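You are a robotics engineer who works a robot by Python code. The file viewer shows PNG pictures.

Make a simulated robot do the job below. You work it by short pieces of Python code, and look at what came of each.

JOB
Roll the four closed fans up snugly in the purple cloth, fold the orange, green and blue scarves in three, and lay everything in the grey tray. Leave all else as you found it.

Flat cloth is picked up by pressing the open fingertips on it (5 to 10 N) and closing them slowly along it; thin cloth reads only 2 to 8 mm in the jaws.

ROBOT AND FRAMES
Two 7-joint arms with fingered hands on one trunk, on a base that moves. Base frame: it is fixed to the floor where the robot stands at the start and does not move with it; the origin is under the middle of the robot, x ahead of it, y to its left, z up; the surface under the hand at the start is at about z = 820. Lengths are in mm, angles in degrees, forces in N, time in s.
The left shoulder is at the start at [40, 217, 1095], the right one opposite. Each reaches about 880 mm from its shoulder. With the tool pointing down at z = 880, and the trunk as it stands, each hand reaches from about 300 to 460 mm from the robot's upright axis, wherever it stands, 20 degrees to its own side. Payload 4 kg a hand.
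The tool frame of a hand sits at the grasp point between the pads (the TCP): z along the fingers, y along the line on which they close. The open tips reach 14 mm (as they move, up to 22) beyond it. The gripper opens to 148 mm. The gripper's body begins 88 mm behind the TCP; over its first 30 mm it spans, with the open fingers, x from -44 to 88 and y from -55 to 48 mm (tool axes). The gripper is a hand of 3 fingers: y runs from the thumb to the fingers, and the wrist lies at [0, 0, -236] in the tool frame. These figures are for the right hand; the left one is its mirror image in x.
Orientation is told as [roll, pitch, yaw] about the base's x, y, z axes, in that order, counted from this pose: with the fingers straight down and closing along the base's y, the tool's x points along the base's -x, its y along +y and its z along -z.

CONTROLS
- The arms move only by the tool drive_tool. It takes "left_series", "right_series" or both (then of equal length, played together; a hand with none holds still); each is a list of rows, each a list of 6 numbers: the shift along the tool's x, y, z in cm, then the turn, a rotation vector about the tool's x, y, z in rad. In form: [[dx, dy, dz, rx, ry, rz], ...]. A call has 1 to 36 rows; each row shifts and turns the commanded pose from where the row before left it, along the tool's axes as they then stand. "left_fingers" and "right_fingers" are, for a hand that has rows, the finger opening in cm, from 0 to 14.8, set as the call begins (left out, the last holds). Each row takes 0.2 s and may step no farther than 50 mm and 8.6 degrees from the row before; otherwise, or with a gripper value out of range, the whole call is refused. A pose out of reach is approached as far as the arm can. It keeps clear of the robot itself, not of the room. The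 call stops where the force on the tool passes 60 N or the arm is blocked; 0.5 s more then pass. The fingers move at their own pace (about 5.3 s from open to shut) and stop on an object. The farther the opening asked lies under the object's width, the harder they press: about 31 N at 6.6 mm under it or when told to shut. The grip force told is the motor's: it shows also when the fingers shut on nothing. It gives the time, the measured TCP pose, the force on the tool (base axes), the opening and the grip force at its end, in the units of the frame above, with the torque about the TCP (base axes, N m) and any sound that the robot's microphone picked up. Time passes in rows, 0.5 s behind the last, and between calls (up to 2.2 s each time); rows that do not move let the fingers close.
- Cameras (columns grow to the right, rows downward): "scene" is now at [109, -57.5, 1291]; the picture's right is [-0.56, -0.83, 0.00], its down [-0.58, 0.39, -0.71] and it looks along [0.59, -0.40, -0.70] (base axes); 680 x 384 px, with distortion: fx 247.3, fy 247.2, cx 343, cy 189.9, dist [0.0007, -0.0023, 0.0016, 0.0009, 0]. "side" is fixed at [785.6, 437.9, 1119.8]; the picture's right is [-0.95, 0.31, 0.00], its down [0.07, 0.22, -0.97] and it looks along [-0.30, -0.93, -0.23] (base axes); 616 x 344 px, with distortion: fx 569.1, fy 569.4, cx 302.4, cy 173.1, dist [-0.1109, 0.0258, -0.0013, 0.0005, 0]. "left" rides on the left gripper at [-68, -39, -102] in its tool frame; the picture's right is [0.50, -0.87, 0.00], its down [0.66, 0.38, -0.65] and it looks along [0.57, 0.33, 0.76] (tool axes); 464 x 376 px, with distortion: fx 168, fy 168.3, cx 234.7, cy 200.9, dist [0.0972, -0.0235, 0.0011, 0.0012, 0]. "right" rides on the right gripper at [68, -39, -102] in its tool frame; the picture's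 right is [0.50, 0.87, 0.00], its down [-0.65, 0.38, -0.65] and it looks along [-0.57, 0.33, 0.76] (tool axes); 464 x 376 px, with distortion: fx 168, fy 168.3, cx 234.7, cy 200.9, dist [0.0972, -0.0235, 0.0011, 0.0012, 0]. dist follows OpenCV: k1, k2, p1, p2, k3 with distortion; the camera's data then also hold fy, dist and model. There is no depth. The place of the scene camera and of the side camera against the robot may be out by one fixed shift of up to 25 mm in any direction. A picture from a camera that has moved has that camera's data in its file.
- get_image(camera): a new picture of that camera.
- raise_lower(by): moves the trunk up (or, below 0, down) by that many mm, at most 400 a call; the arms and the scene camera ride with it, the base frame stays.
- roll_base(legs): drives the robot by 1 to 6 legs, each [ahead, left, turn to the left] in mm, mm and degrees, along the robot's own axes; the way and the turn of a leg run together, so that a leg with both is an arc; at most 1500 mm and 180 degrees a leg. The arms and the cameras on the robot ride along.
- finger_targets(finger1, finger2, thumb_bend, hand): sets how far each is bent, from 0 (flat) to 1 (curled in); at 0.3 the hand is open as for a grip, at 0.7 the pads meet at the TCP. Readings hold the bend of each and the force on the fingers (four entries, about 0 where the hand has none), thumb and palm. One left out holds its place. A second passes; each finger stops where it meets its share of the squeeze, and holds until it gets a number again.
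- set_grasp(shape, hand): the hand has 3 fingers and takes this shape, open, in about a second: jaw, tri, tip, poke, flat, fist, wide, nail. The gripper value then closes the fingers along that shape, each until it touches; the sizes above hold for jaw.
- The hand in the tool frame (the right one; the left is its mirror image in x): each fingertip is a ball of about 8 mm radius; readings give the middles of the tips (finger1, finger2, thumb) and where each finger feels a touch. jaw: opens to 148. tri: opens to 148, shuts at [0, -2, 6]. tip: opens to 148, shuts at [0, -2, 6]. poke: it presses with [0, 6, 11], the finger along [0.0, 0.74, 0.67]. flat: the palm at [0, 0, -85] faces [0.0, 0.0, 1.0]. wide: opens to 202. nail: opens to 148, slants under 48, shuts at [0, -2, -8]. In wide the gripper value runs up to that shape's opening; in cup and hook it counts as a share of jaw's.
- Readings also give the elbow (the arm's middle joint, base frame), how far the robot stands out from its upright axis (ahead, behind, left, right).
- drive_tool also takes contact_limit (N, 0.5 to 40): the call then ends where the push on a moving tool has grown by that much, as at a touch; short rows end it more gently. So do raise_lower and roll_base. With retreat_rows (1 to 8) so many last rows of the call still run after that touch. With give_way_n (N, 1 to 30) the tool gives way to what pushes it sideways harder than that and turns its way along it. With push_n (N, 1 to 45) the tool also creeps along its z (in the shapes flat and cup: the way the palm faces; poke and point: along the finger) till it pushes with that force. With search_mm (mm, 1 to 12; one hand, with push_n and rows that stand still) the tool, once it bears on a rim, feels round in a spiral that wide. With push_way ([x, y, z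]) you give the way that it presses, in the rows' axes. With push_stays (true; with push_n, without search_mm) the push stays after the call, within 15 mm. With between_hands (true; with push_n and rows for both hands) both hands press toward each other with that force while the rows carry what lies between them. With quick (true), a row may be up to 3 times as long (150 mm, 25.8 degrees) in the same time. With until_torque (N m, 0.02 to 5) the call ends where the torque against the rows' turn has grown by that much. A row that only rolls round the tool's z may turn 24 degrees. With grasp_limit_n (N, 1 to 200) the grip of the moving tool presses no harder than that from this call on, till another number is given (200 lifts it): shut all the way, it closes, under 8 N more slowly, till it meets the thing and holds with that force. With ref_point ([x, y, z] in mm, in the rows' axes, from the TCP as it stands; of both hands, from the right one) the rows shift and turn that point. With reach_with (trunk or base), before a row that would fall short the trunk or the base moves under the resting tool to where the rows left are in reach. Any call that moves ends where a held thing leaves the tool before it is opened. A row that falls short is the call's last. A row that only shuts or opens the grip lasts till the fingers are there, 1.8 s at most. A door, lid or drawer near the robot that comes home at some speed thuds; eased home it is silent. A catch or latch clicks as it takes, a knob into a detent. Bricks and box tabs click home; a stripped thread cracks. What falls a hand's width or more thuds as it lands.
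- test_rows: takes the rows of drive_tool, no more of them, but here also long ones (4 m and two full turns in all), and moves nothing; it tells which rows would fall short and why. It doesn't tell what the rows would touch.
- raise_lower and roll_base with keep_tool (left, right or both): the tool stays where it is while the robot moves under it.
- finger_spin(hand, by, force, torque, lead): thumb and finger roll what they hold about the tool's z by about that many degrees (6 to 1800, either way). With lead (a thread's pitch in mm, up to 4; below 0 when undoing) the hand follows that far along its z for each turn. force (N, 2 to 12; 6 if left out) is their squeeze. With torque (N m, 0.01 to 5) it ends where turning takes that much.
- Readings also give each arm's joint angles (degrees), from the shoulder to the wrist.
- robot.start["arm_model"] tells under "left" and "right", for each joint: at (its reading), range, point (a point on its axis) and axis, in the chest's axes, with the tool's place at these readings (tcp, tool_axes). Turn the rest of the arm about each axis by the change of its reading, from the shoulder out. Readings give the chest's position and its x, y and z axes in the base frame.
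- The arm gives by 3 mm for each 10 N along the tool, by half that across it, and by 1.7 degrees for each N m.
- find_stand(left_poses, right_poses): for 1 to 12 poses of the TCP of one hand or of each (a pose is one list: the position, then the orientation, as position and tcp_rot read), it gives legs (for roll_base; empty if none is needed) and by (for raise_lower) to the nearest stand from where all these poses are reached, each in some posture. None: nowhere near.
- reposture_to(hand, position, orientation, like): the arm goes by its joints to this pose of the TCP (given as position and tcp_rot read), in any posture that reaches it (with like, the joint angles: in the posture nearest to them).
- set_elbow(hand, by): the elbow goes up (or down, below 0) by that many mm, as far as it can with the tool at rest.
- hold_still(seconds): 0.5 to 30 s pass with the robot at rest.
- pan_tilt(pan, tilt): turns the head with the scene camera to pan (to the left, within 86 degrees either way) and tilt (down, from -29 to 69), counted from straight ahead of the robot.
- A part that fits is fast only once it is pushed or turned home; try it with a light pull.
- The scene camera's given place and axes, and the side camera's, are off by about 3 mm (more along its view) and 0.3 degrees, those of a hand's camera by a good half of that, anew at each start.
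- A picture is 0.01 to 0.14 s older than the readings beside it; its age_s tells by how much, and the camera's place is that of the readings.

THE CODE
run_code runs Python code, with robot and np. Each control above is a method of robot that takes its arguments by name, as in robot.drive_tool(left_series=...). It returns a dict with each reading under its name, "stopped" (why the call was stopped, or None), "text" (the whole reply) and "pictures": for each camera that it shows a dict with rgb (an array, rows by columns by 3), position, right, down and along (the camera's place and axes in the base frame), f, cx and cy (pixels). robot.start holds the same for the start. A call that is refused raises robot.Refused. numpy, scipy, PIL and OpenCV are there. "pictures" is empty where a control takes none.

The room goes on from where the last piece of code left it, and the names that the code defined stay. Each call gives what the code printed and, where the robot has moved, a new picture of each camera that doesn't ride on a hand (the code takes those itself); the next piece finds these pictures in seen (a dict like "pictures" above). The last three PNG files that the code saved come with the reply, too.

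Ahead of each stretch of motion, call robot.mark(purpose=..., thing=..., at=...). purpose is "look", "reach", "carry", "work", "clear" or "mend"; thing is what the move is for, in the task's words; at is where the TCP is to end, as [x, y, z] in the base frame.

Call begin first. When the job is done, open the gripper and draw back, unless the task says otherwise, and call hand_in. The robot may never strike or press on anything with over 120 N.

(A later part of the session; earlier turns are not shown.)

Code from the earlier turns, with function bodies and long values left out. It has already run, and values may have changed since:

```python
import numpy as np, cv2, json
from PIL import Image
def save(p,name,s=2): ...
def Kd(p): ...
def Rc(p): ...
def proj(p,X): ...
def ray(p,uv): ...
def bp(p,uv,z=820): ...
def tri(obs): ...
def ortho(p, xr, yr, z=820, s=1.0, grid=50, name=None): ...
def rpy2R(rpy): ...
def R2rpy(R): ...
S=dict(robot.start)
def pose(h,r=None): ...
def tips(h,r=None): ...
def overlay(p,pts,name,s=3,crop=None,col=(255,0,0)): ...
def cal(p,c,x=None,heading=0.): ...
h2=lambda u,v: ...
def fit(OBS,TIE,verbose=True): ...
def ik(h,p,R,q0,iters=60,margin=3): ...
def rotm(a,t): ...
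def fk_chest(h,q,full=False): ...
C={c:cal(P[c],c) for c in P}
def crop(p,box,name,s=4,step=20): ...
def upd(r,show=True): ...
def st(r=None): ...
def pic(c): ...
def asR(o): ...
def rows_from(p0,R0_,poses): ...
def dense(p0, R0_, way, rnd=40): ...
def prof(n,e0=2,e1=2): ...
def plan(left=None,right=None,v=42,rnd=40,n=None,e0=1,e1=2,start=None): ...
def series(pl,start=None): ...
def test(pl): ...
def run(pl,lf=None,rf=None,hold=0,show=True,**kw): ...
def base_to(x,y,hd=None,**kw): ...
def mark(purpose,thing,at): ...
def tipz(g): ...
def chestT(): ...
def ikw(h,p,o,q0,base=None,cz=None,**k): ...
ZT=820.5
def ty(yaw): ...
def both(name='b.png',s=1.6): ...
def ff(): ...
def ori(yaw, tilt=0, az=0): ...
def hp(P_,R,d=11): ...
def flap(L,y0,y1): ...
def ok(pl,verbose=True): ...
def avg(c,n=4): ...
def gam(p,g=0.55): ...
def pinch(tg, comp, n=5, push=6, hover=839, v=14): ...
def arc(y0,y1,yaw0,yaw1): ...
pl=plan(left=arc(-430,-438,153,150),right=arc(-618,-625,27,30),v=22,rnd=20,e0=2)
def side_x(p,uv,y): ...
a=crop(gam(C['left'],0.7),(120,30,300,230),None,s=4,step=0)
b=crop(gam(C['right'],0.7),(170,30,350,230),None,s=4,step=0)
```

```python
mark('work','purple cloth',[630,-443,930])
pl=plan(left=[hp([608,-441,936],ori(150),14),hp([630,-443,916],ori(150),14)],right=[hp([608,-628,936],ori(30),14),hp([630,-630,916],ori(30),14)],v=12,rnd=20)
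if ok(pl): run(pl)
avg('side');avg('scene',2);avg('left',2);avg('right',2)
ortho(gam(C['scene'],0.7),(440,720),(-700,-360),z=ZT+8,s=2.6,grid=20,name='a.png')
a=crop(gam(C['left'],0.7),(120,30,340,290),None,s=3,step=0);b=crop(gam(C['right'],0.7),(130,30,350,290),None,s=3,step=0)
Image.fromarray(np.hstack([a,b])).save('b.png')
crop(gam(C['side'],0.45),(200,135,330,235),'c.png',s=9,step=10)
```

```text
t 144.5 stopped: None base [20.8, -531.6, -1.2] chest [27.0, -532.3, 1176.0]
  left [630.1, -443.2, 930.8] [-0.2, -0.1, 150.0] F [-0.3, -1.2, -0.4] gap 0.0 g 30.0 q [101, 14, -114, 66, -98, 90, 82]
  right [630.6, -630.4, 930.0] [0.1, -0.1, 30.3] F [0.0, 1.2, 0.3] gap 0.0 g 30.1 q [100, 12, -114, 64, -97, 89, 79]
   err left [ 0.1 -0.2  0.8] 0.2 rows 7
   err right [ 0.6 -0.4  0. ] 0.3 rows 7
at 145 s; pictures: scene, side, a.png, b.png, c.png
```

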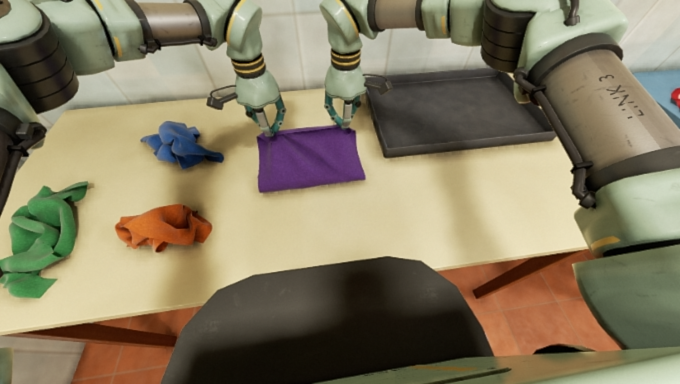

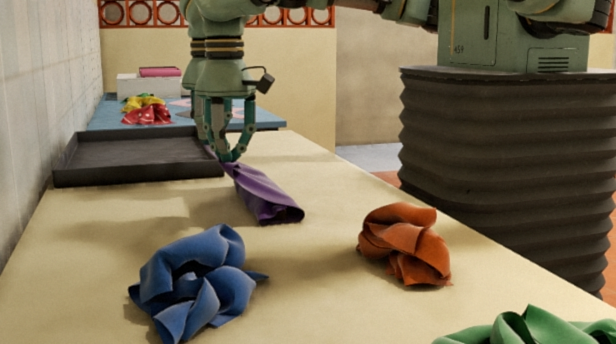

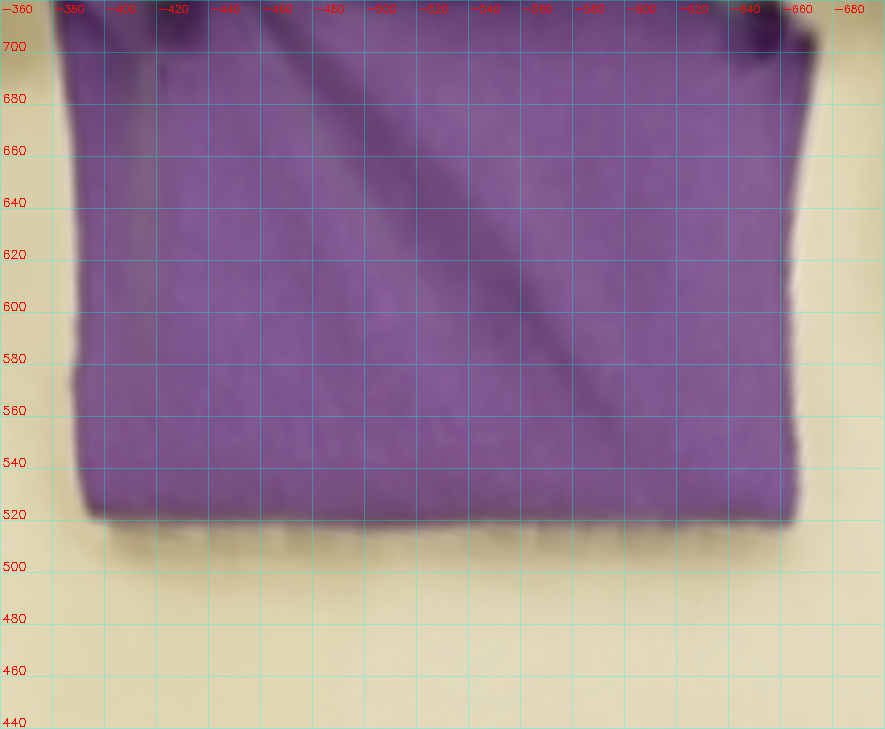

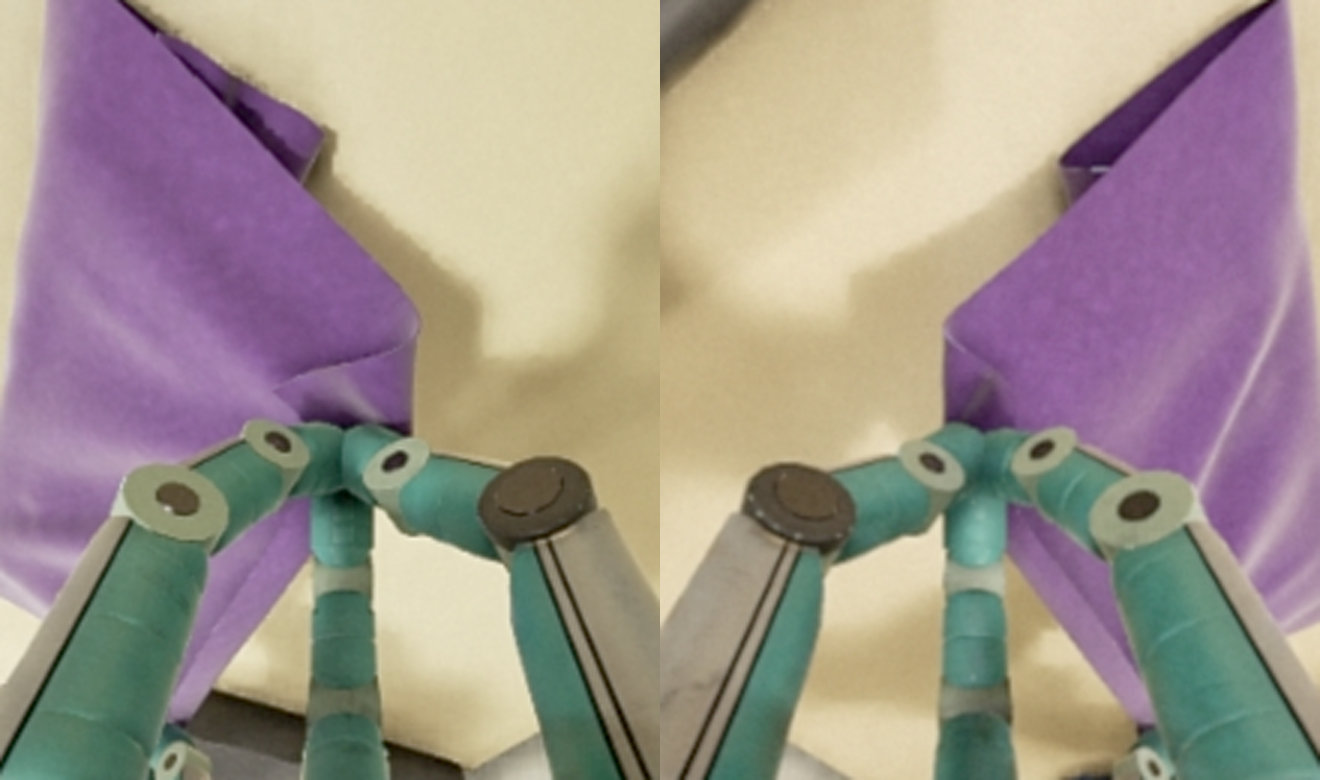

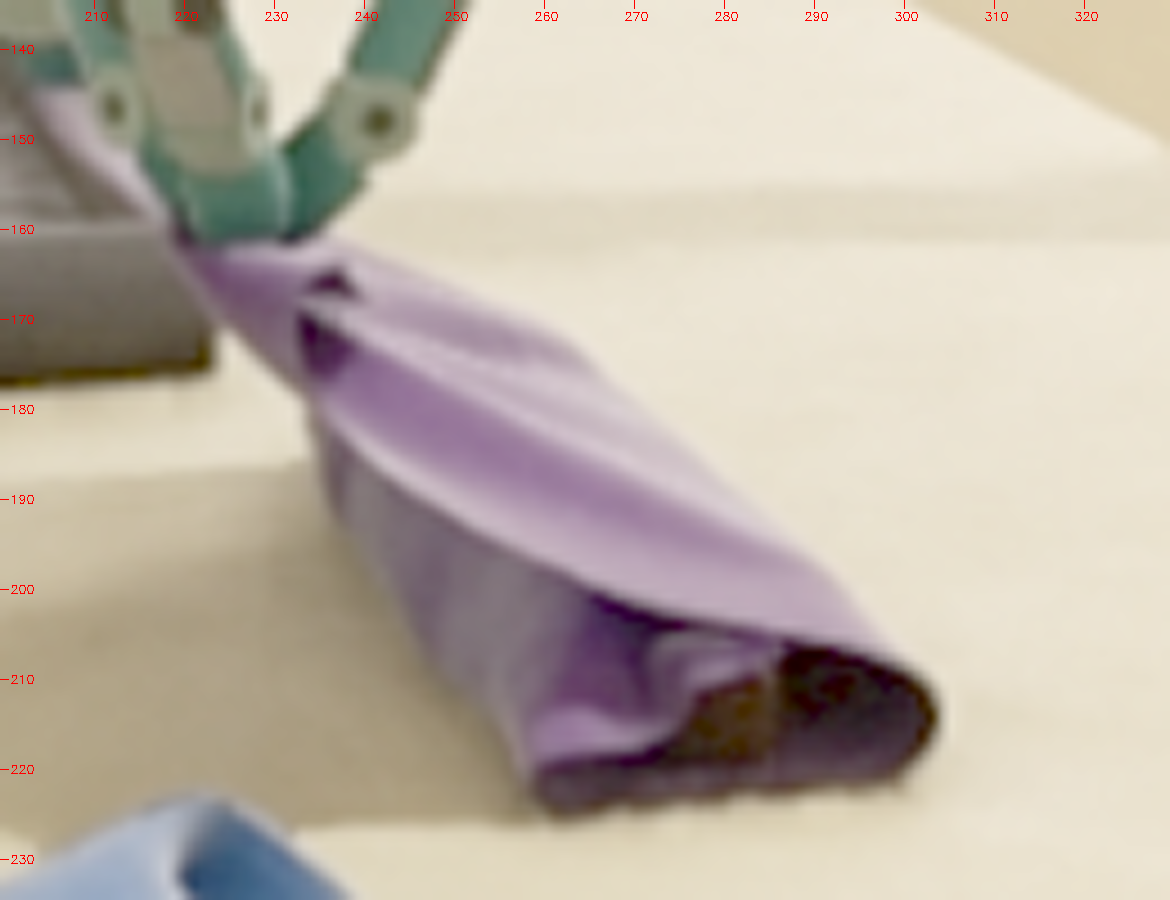

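```python
mark('work','purple cloth',[636,-444,841])
pl=plan(left=[hp([649,-444,885],ori(150),14),hp([650,-444,852],ori(150),14),hp([638,-444,828],ori(150),14)],right=[hp([649,-631,885],ori(30),14),hp([650,-631,852],ori(30),14),hp([638,-631,828],ori(30),14)],v=15,rnd=15)
if ok(pl): run(pl)
crop(gam(avg('side',2),0.45),(200,135,330,235),'a.png',s=9,step=10)
mark('clear','purple cloth',[560,-330,930])
pL,RL=pose('left');pR,RR=pose('right')
run(plan(left=[(pL+[0,1,1],None)],right=[(pR+[0,-1,1],None)],n=2),lf=22,rf=22,hold=2,show=False)
pl=plan(left=[(pL+[3,2,45],None),([560,-300,960],ori(100))],right=[(pR+[3,-2,45],None),([580,-570,930],ori(89))],v=36,rnd=20,e0=2)
if ok(pl): run(pl,lf=44,rf=120)
avg('side');avg('scene',2);avg('left',2);avg('right',2)
ortho(gam(C['scene'],0.7),(440,720),(-700,-360),z=ZT+8,s=2.6,grid=20,name='b.png')
crop(gam(C['side'],0.45),(200,135,330,235),'c.png',s=9,step=10)
```

```text
t 147.5 stopped: None base [20.8, -531.6, -1.2] chest [27.0, -532.2, 1176.0]
  left [637.8, -444.6, 842.2] [0.3, 0.4, 150.0] F [0.2, -0.9, -0.1] gap 0.0 g 30.2 q [91, 12, -114, 60, -100, 82, 83]
  right [637.5, -631.2, 842.9] [-0.3, 0.3, 29.9] F [1.1, 0.9, 0.3] gap 0.0 g 29.8 q [91, 9, -115, 57, -99, 83, 80]
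   err left [-0.2 -0.6  0.2] 0.5 rows 8
   err right [-0.5 -0.2  0.9] 0.4 rows 8
t 152.9 stopped: None base [20.8, -531.6, -1.2] chest [26.5, -531.1, 1181.3]
  left [560.3, -300.3, 961.2] [0.1, -0.2, 100.0] F [0.4, -0.1, -0.3] gap 43.6 g 0.0 q [110, 38, -120, 93, -100, 87, 34]
  right [579.7, -569.5, 930.4] [0.0, -0.1, 89.0] F [0.5, -0.5, 0.2] gap 118.3 g 0.0 q [102, 9, -114, 76, -97, 85, 36]
   err left [ 0.3 -0.3  1.2] 0.2 rows 12
   err right [-0.3  0.5  0.4] 0.1 rows 12
at 153 s; pictures: scene, side, a.png, b.png, c.png
```

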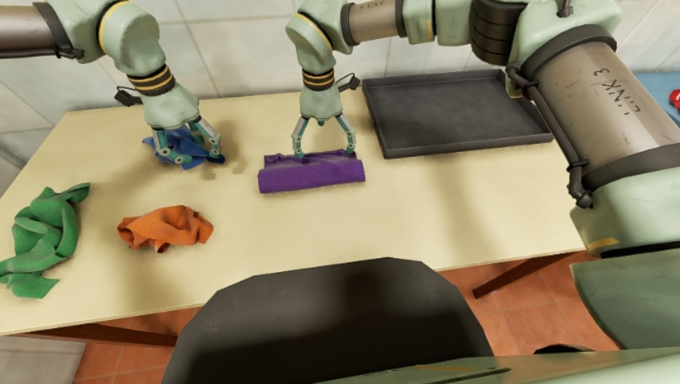

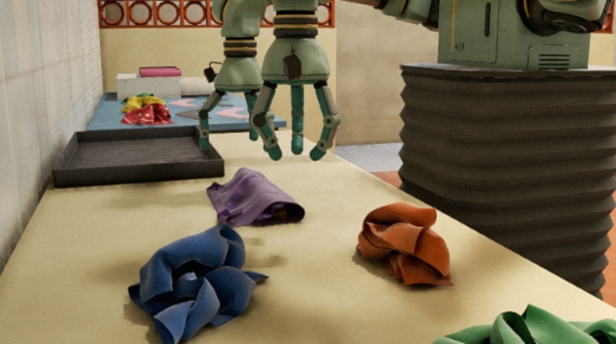

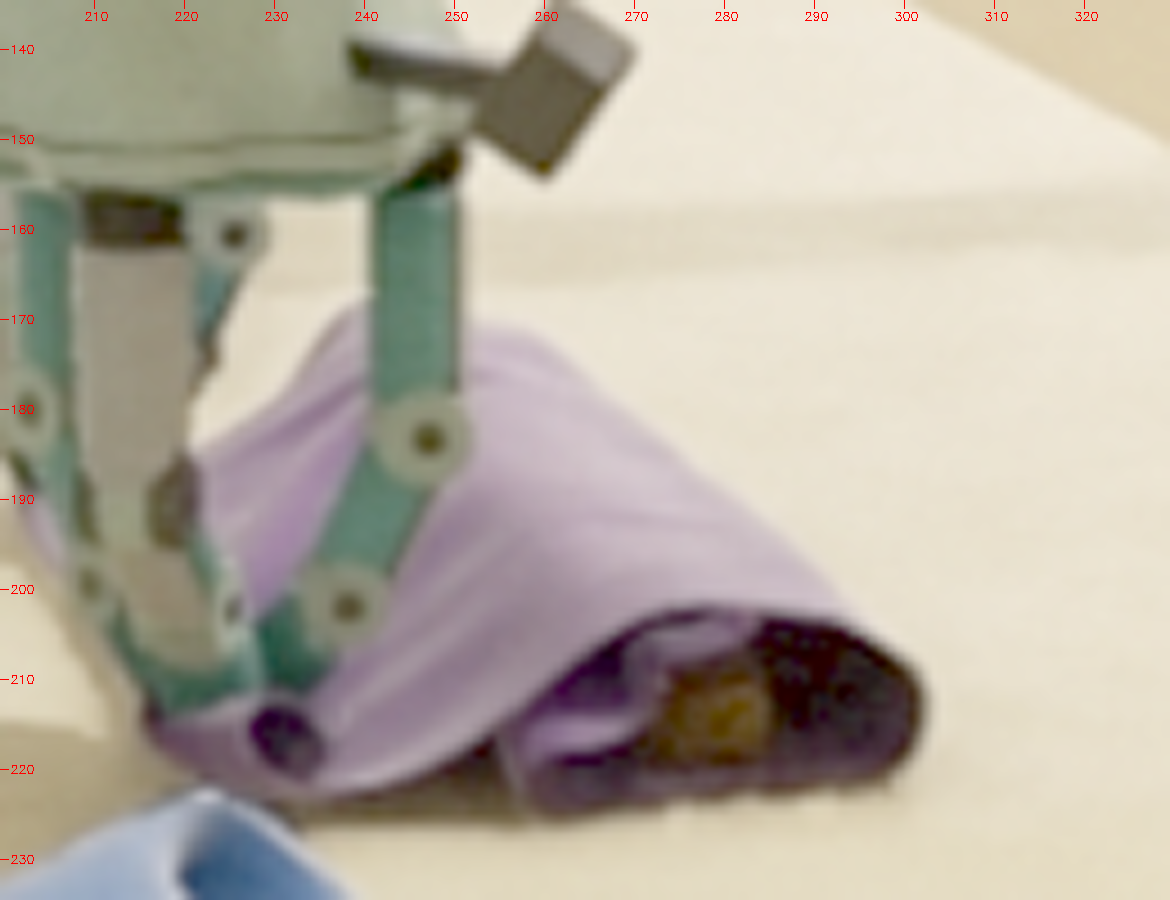

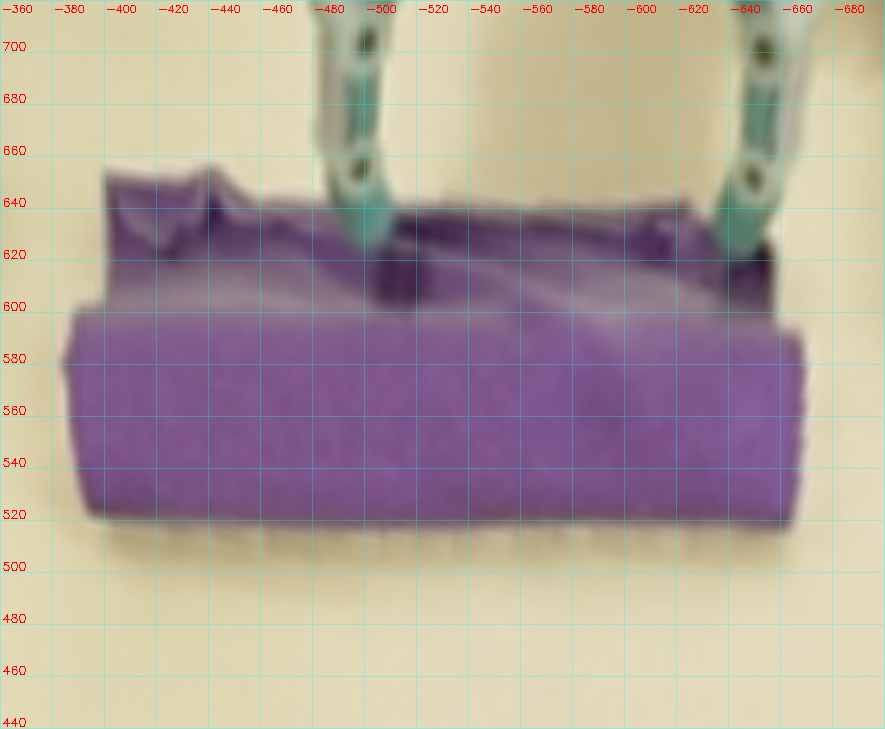

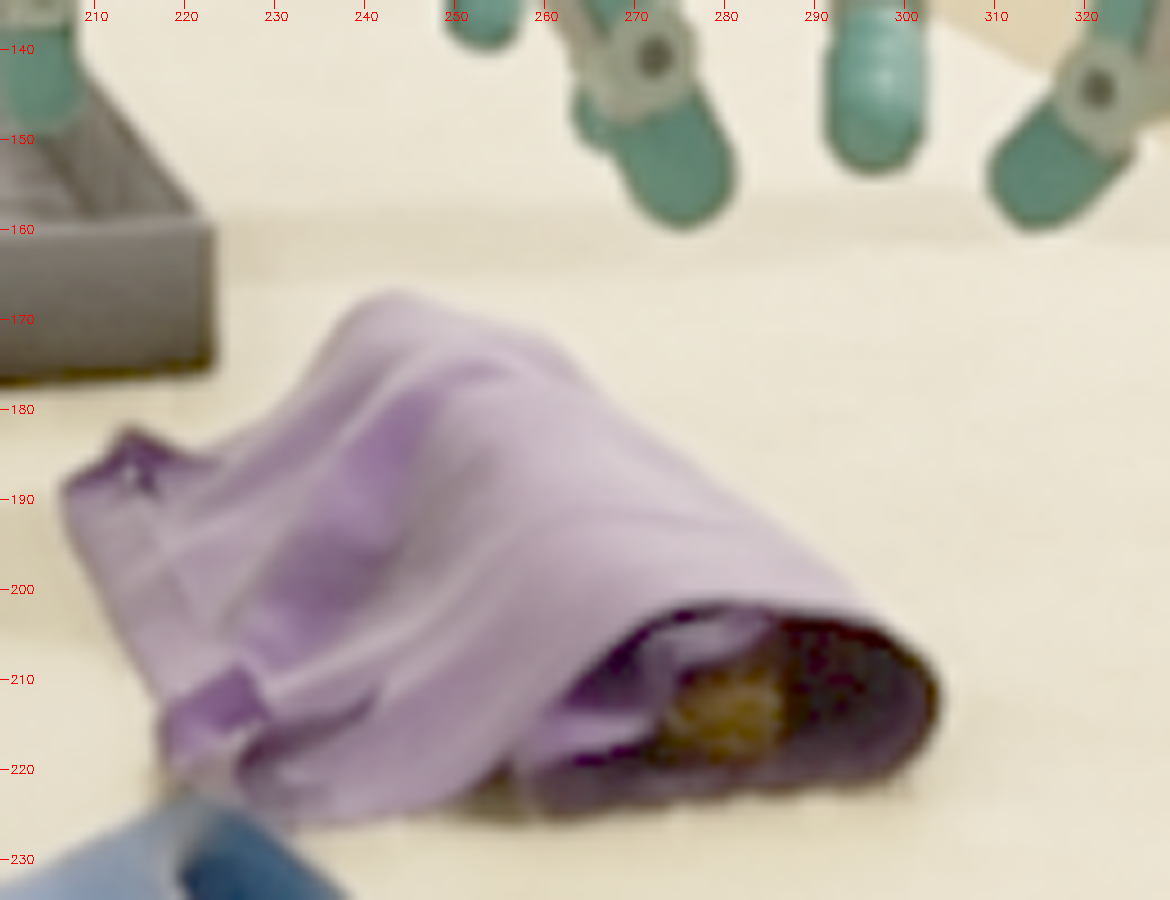

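```python
st()
both('a.png')
ortho(gam(C['right'],0.7),(460,700),(-700,-360),z=ZT+8,s=2.8,grid=20,name='b.png')
pic('scene');ortho(C['scene'],(540,1000),(-1320,-700),z=ZT+35,s=1.8,grid=20,name='c.png')
q0=S['right_joint angles']
for base in [(20,-532,-1),(25,-620,-1),(0,-660,25),(0,-700,35),(-5,-730,45)]:
    print(base,[ (cz,round(ikw('right',[725,-800,842],ori(179),q0,base=base,cz=cz)[1],3)) for cz in(1100,1180)],np.round(ikw('right',[725,-800,842],ori(179),q0,base=base)[0]))
```

```text
t 152.9 stopped: None base [20.8, -531.6, -1.2] chest [26.5, -531.1, 1181.3]
  left [560.3, -300.3, 961.2] [0.1, -0.2, 100.0] F [0.4, -0.1, -0.3] gap 43.6 g 0.0 q [110, 38, -120, 93, -100, 87, 34]
  right [579.7, -569.5, 930.4] [0.0, -0.1, 89.0] F [0.5, -0.5, 0.2] gap 118.3 g 0.0 q [102, 9, -114, 76, -97, 85, 36]
(20, -532, -1) [(1100, np.float64(0.097)), (1180, np.float64(0.118))] [  87.   11. -129.   22.  -75.   84. -108.]
(25, -620, -1) [(1100, np.float64(0.076)), (1180, np.float64(0.101))] [  83.   -2. -131.    8.  -75.   91. -110.]
(0, -660, 25) [(1100, np.float64(0.0)), (1180, np.float64(0.0))] [  92.   40. -124.   51.  -89.   79.  -81.]
(0, -700, 35) [(1100, np.float64(0.0)), (1180, np.float64(0.0))] [  96.   52. -128.   63.  -91.   75.  -70.]
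(-5, -730, 45) [(1100, np.float64(0.0)), (1180, np.float64(0.0))] [ 102.   64. -133.   71.  -93.   73.  -64.]
at 153 s; pictures: a.png, b.png, c.png
```

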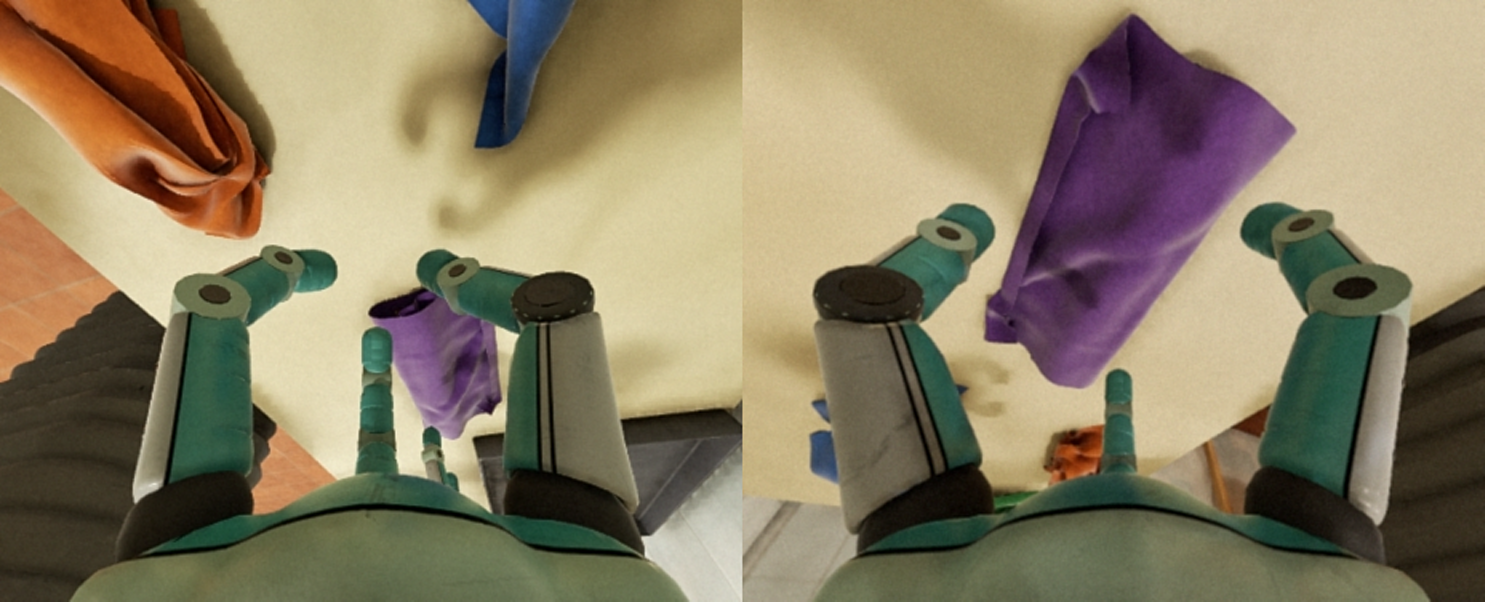

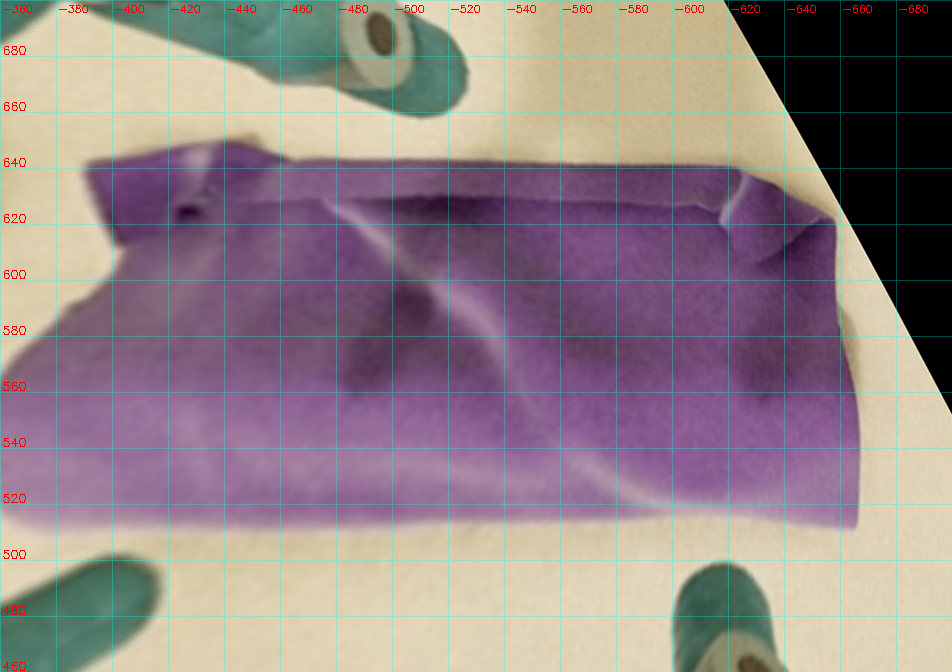

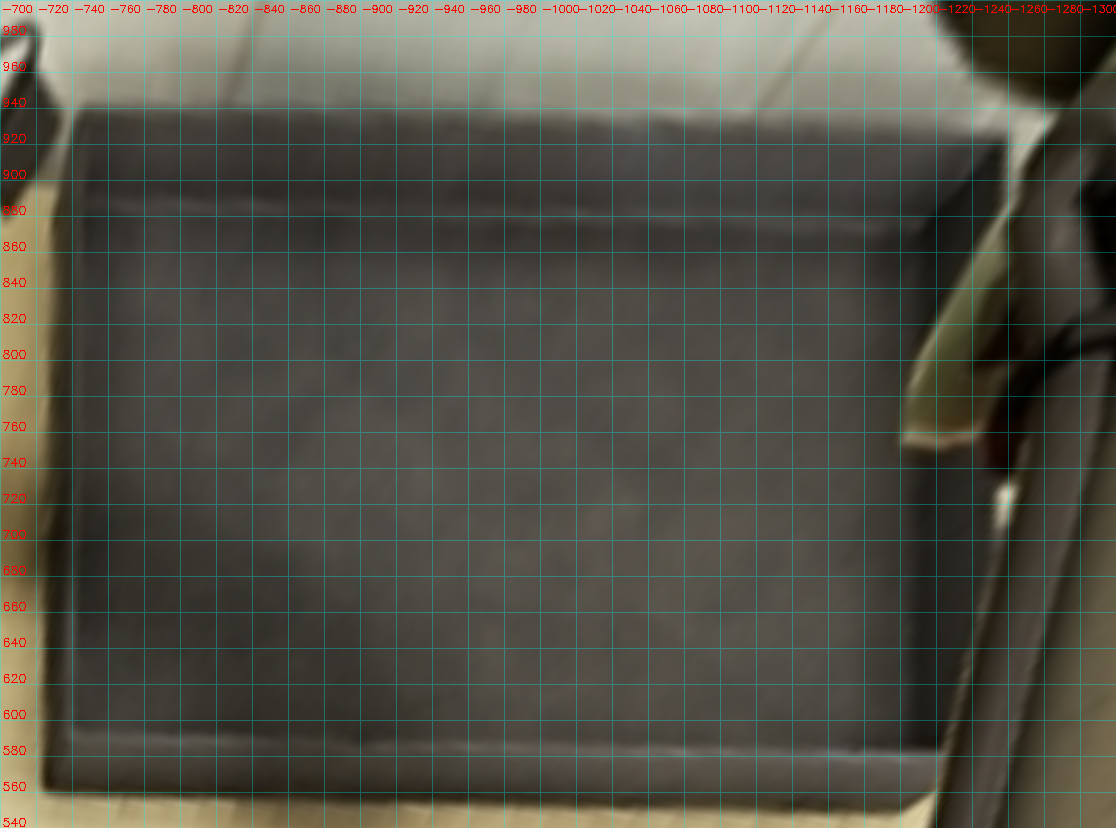

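```python
mark('reach','fans rolled in the purple cloth',[538,-532,838.5])
pl=plan(right=[([538,-532,885],ori(89.5)),([538,-532,838.5],ori(89.5))],v=18,rnd=20)
if ok(pl): run(pl,rf=120)
print(tips('right'))
crop(gam(pic('side'),0.45),(200,135,330,235),'a.png',s=8,step=10)
run(plan(right=[([538,-532,838.5],ori(89.5))],n=1),rf=0,hold=12,grasp_limit_n=15);ff()
crop(gam(avg('side'),0.45),(200,135,330,235),'b.png',s=8,step=10)
both('c.png')
```

```text
t 154.9 stopped: None base [20.8, -531.6, -1.2] chest [26.4, -530.9, 1181.3]
  left [560.4, -300.6, 961.2] [0.1, -0.2, 100.0] F [0.3, -0.1, -0.3] gap 43.6 g 0.1 q [110, 38, -120, 93, -100, 87, 34]
  right [538.0, -531.8, 838.3] [0.0, 0.0, 89.5] F [0.3, 0.1, 0.1] gap 118.3 g 0.1 q [93, 6, -116, 80, -104, 77, 50]
   err right [ 0.   0.2 -0.2] 0.0 rows 8
[[ 505.19683613 -589.31593206  832.3       ]
 [ 505.00479668 -473.8098581   832.6       ]
 [ 606.19565785 -532.59514211  832.3       ]]
t 162.5 stopped: None base [20.8, -531.6, -1.2] chest [26.2, -531.0, 1181.3]
  left [560.3, -300.6, 961.3] [0.1, -0.2, 100.0] F [0.6, 0.2, -0.4] gap 43.6 g 0.0 q [110, 38, -120, 93, -100, 87, 34]
  right [538.0, -531.8, 839.1] [0.0, 0.0, 89.5] F [1.0, -0.2, 2.4] gap 57.6 g 14.9 q [93, 6, -116, 80, -104, 77, 50]
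   err right [0.  0.2 0.6] 0.0 rows 13
   left [0.0, 0.1, 0.0, 0.0, 0.0, 0.1] [[-27.0, 14.8, 5.7], [25.6, 14.8, 6.4], [1.0, -30.3, 6.9]]
   right [0.9, 0.8, 0.1, 0.0, 2.2, 0.1] [[7.9, 11.4, 4.8], [-9.8, 11.0, 3.3], [-0.4, -60.8, 5.4]]
at 163 s; pictures: scene, side, a.png, b.png, c.png
```

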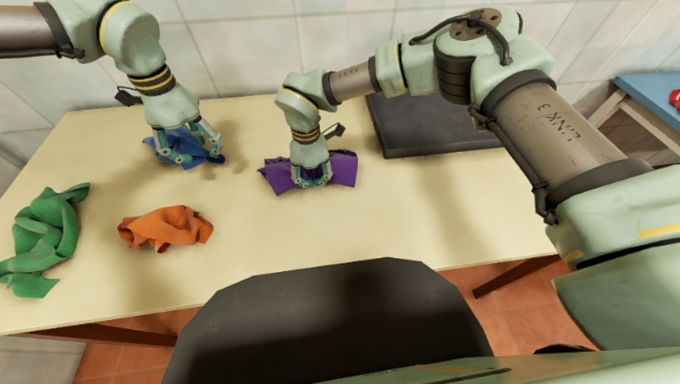

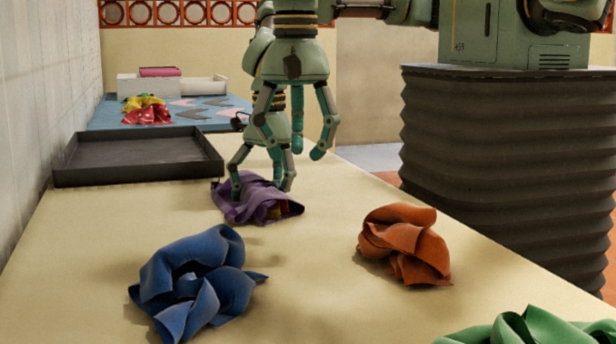

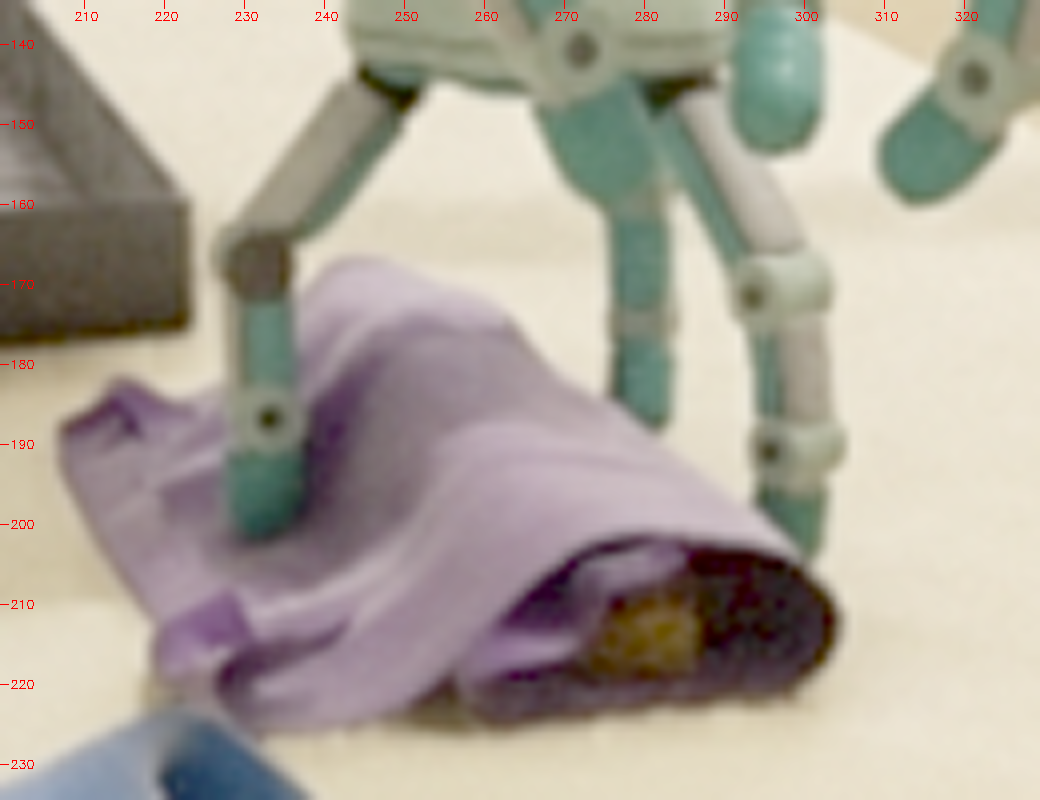

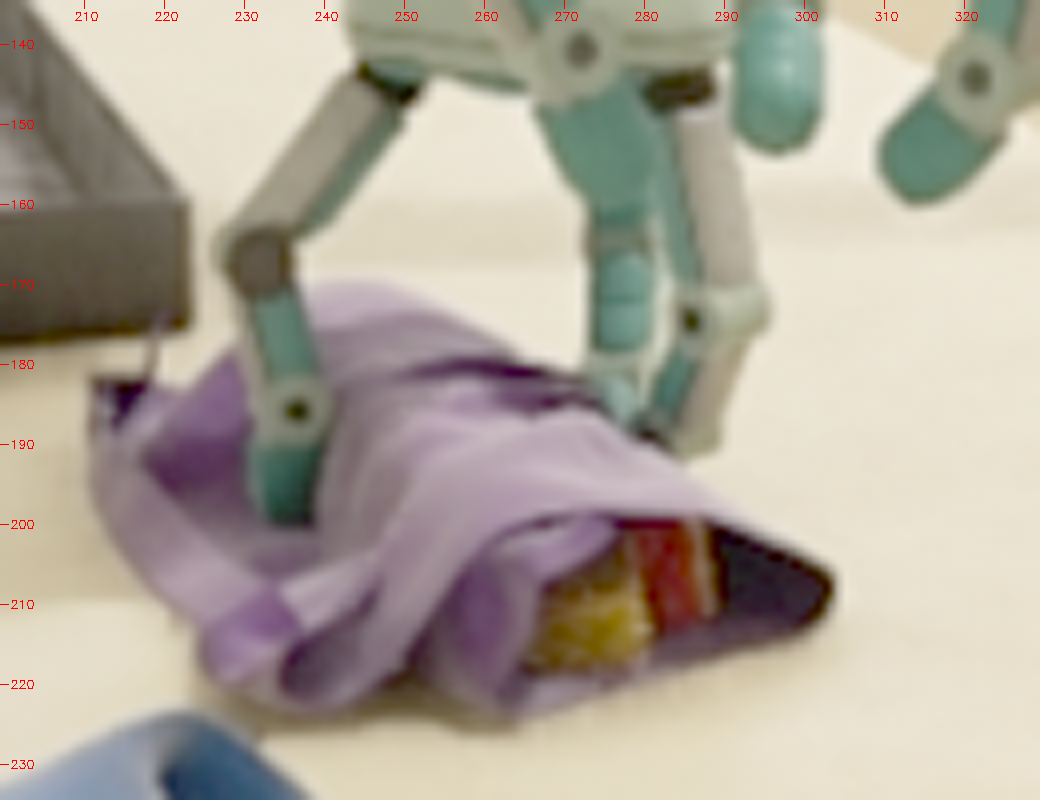

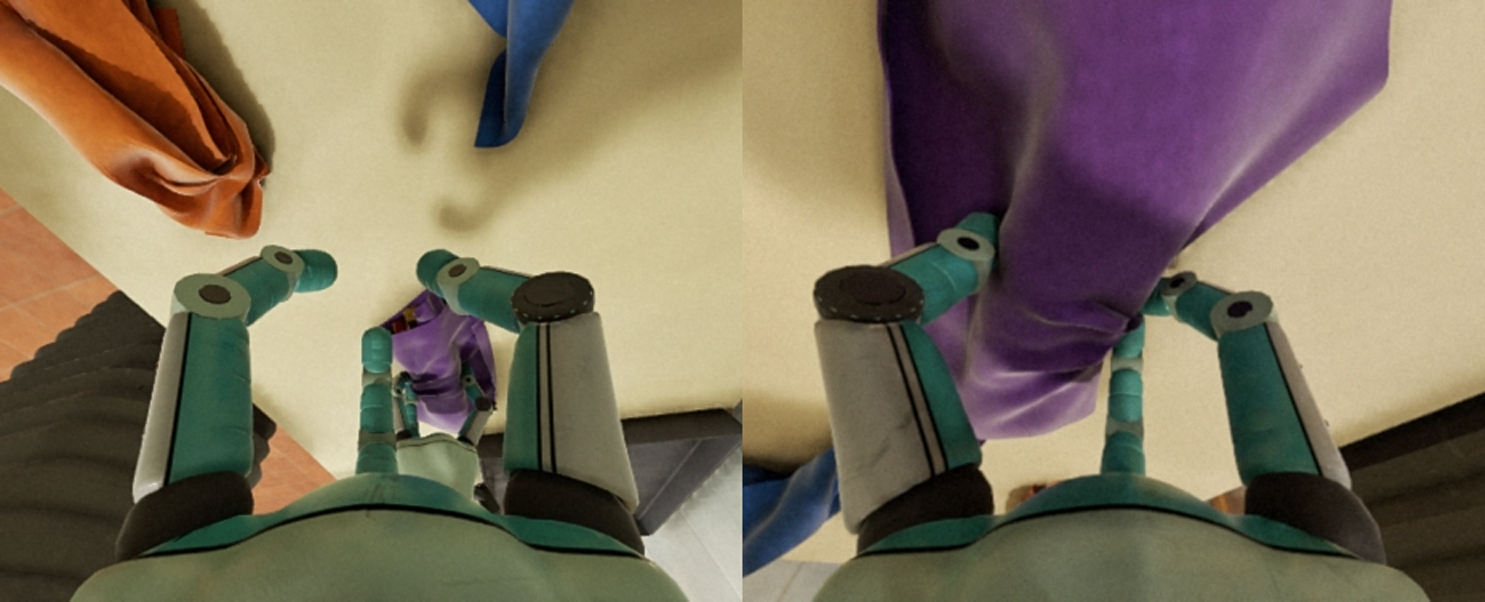

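```python
crop(gam(avg('scene'),0.6),(235,120,395,220),'a.png',s=8)
mark('mend','purple cloth',[560,-532,839])
run(plan(right=[([561,-532,838],ori(89.5))],n=8,e0=0,e1=0),rf=112,hold=1);ff()
crop(gam(avg('side',2),0.45),(200,135,330,235),'b.png',s=8,step=10)
pic('right');ortho(gam(C['right'],0.7),(460,700),(-700,-360),z=ZT+15,s=2.8,grid=20,name='c.png')
```

```text
t 165.0 stopped: None base [20.8, -531.6, -1.2] chest [26.3, -530.9, 1181.3]
  left [560.3, -300.5, 961.3] [0.1, -0.2, 100.0] F [0.3, 0.4, -0.4] gap 43.6 g 0.2 q [110, 38, -120, 93, -100, 87, 34]
  right [561.1, -532.6, 837.2] [0.0, 0.0, 89.5] F [-0.2, -0.1, -0.1] gap 112.7 g 0.0 q [92, 4, -116, 73, -102, 78, 44]
   err right [ 0.1 -0.6 -0.8] 0.0 rows 9
   left [0.0, 0.0, 0.1, 0.0, 0.0, 0.1] [[-27.0, 14.8, 5.7], [25.6, 14.8, 6.4], [1.0, -30.3, 6.9]]
   right [0.1, 0.0, 0.0, 0.0, 0.1, 0.1] [[55.9, 32.7, 6.1], [-56.4, 32.2, 6.5], [0.2, -64.0, 5.8]]
at 165 s; pictures: scene, side, a.png, b.png, c.png
```

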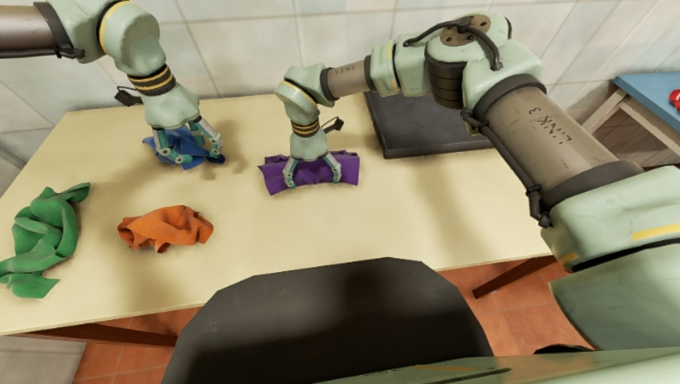

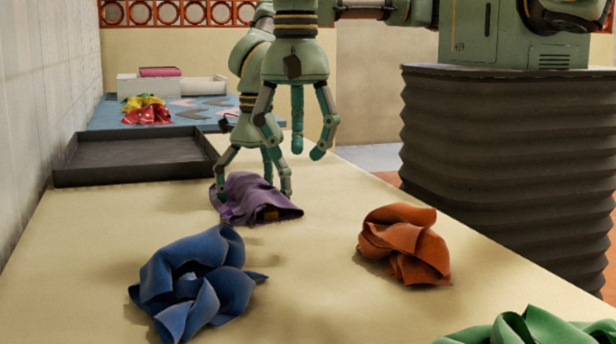

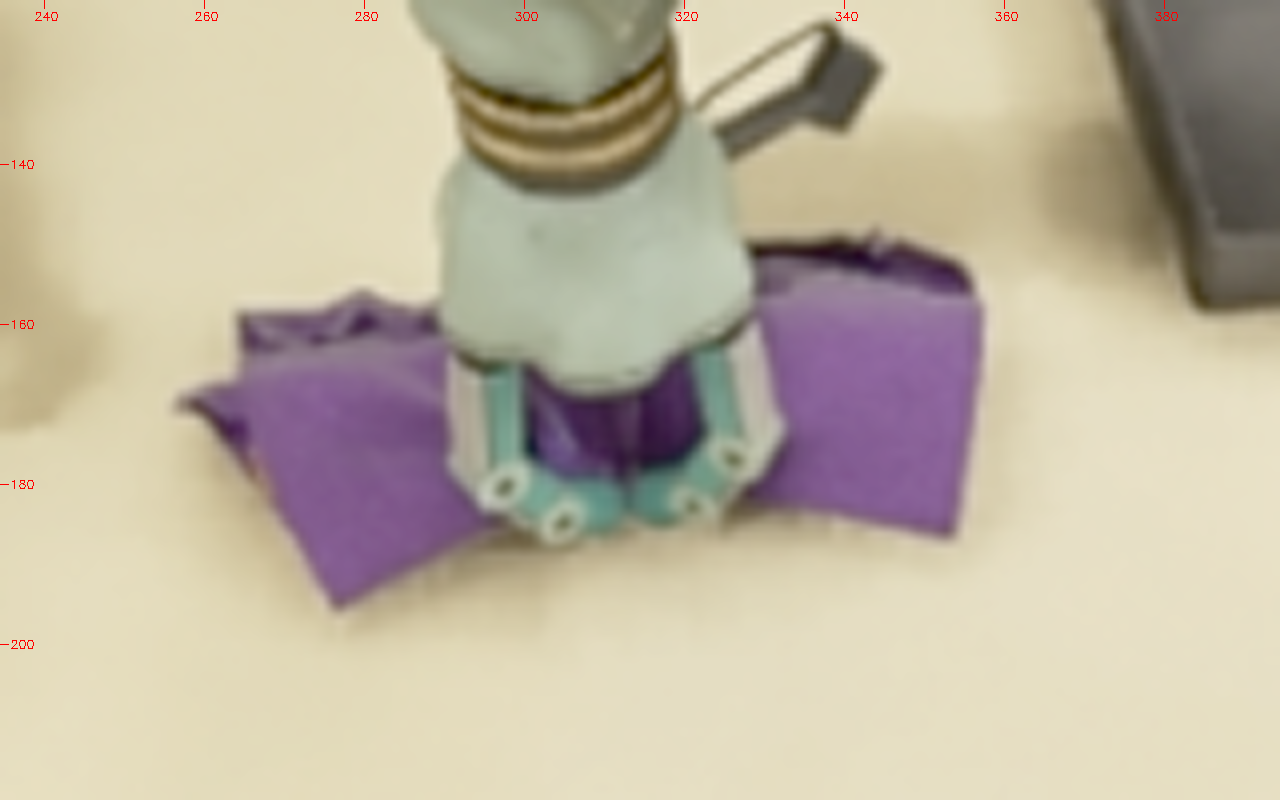

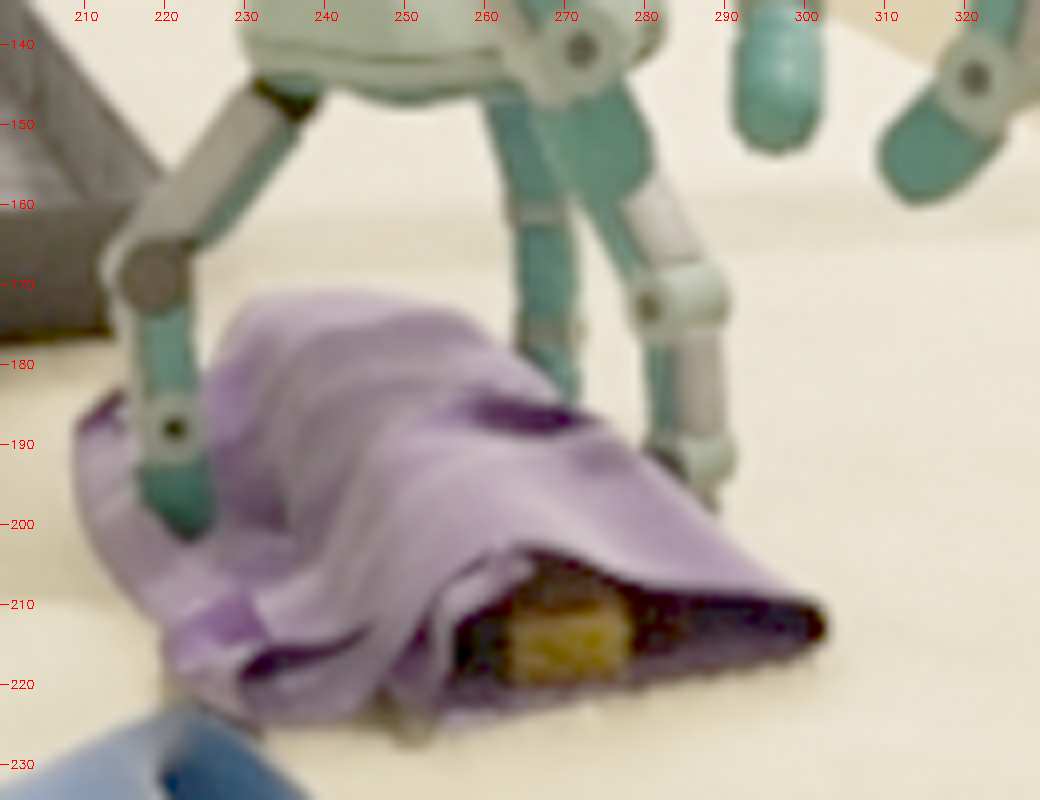

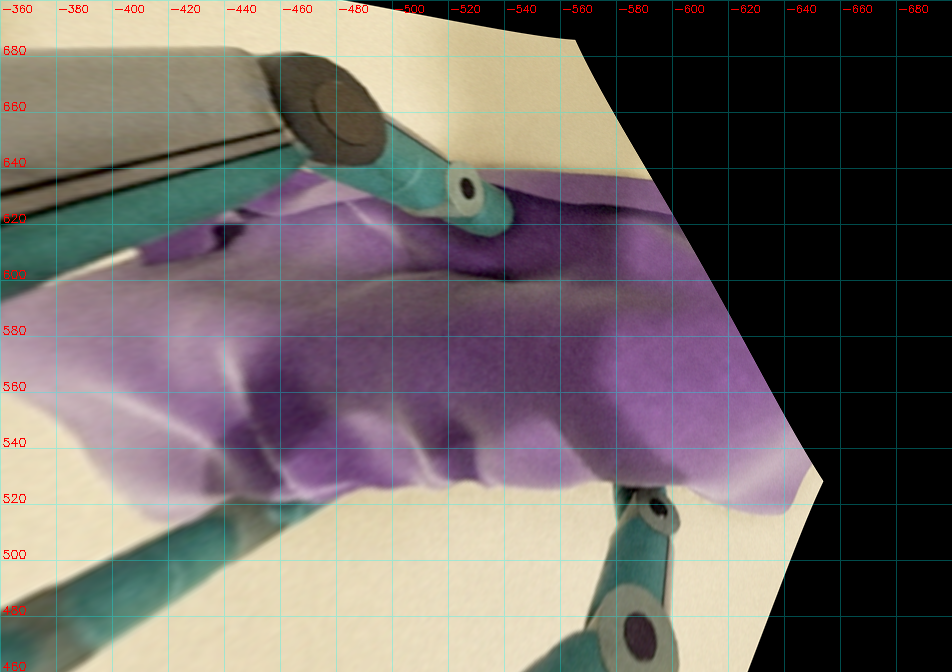

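```python
mark('mend','purple cloth',[525,-640,880])
pR,_=pose('right')
run(plan(right=[(pR+[-4,0,4],None),(pR+[-6,0,52],None)],v=20,rnd=5),show=False)
pl=plan(left=[([530,-385,895],ori(89))],right=[([530,-680,895],ori(89))],n=14)
if ok(pl): run(pl,lf=12,rf=12,hold=3)
avg('side');avg('scene',3);avg('left',2);avg('right',2)
ortho(gam(C['scene'],0.6),(460,700),(-700,-360),z=ZT+8,s=3,grid=20,name='a.png')
a=crop(gam(C['left'],0.6),(120,140,340,376),None,s=3,step=0);b=crop(gam(C['right'],0.6),(130,140,350,376),None,s=3,step=0)
Image.fromarray(np.hstack([a,b])).save('b.png')
crop(gam(C['side'],0.4),(200,150,330,235),'c.png',s=9,step=10)
```

```text
t 170.8 stopped: None base [20.8, -531.6, -1.2] chest [26.3, -532.1, 1181.3]
  left [530.1, -384.7, 895.2] [0.4, -0.1, 89.1] F [0.3, -0.1, 0.2] gap 11.9 g 0.1 q [102, 30, -118, 99, -105, 80, 42]
  right [529.6, -679.4, 894.6] [0.0, -0.1, 89.0] F [0.6, -0.1, -0.1] gap 10.6 g 0.0 q [102, 27, -118, 97, -104, 79, 43]
   err left [0.1 0.3 0.2] 0.4 rows 17
   err right [-0.4  0.6 -0.4] 0.1 rows 17
at 171 s; pictures: scene, side, a.png, b.png, c.png
```

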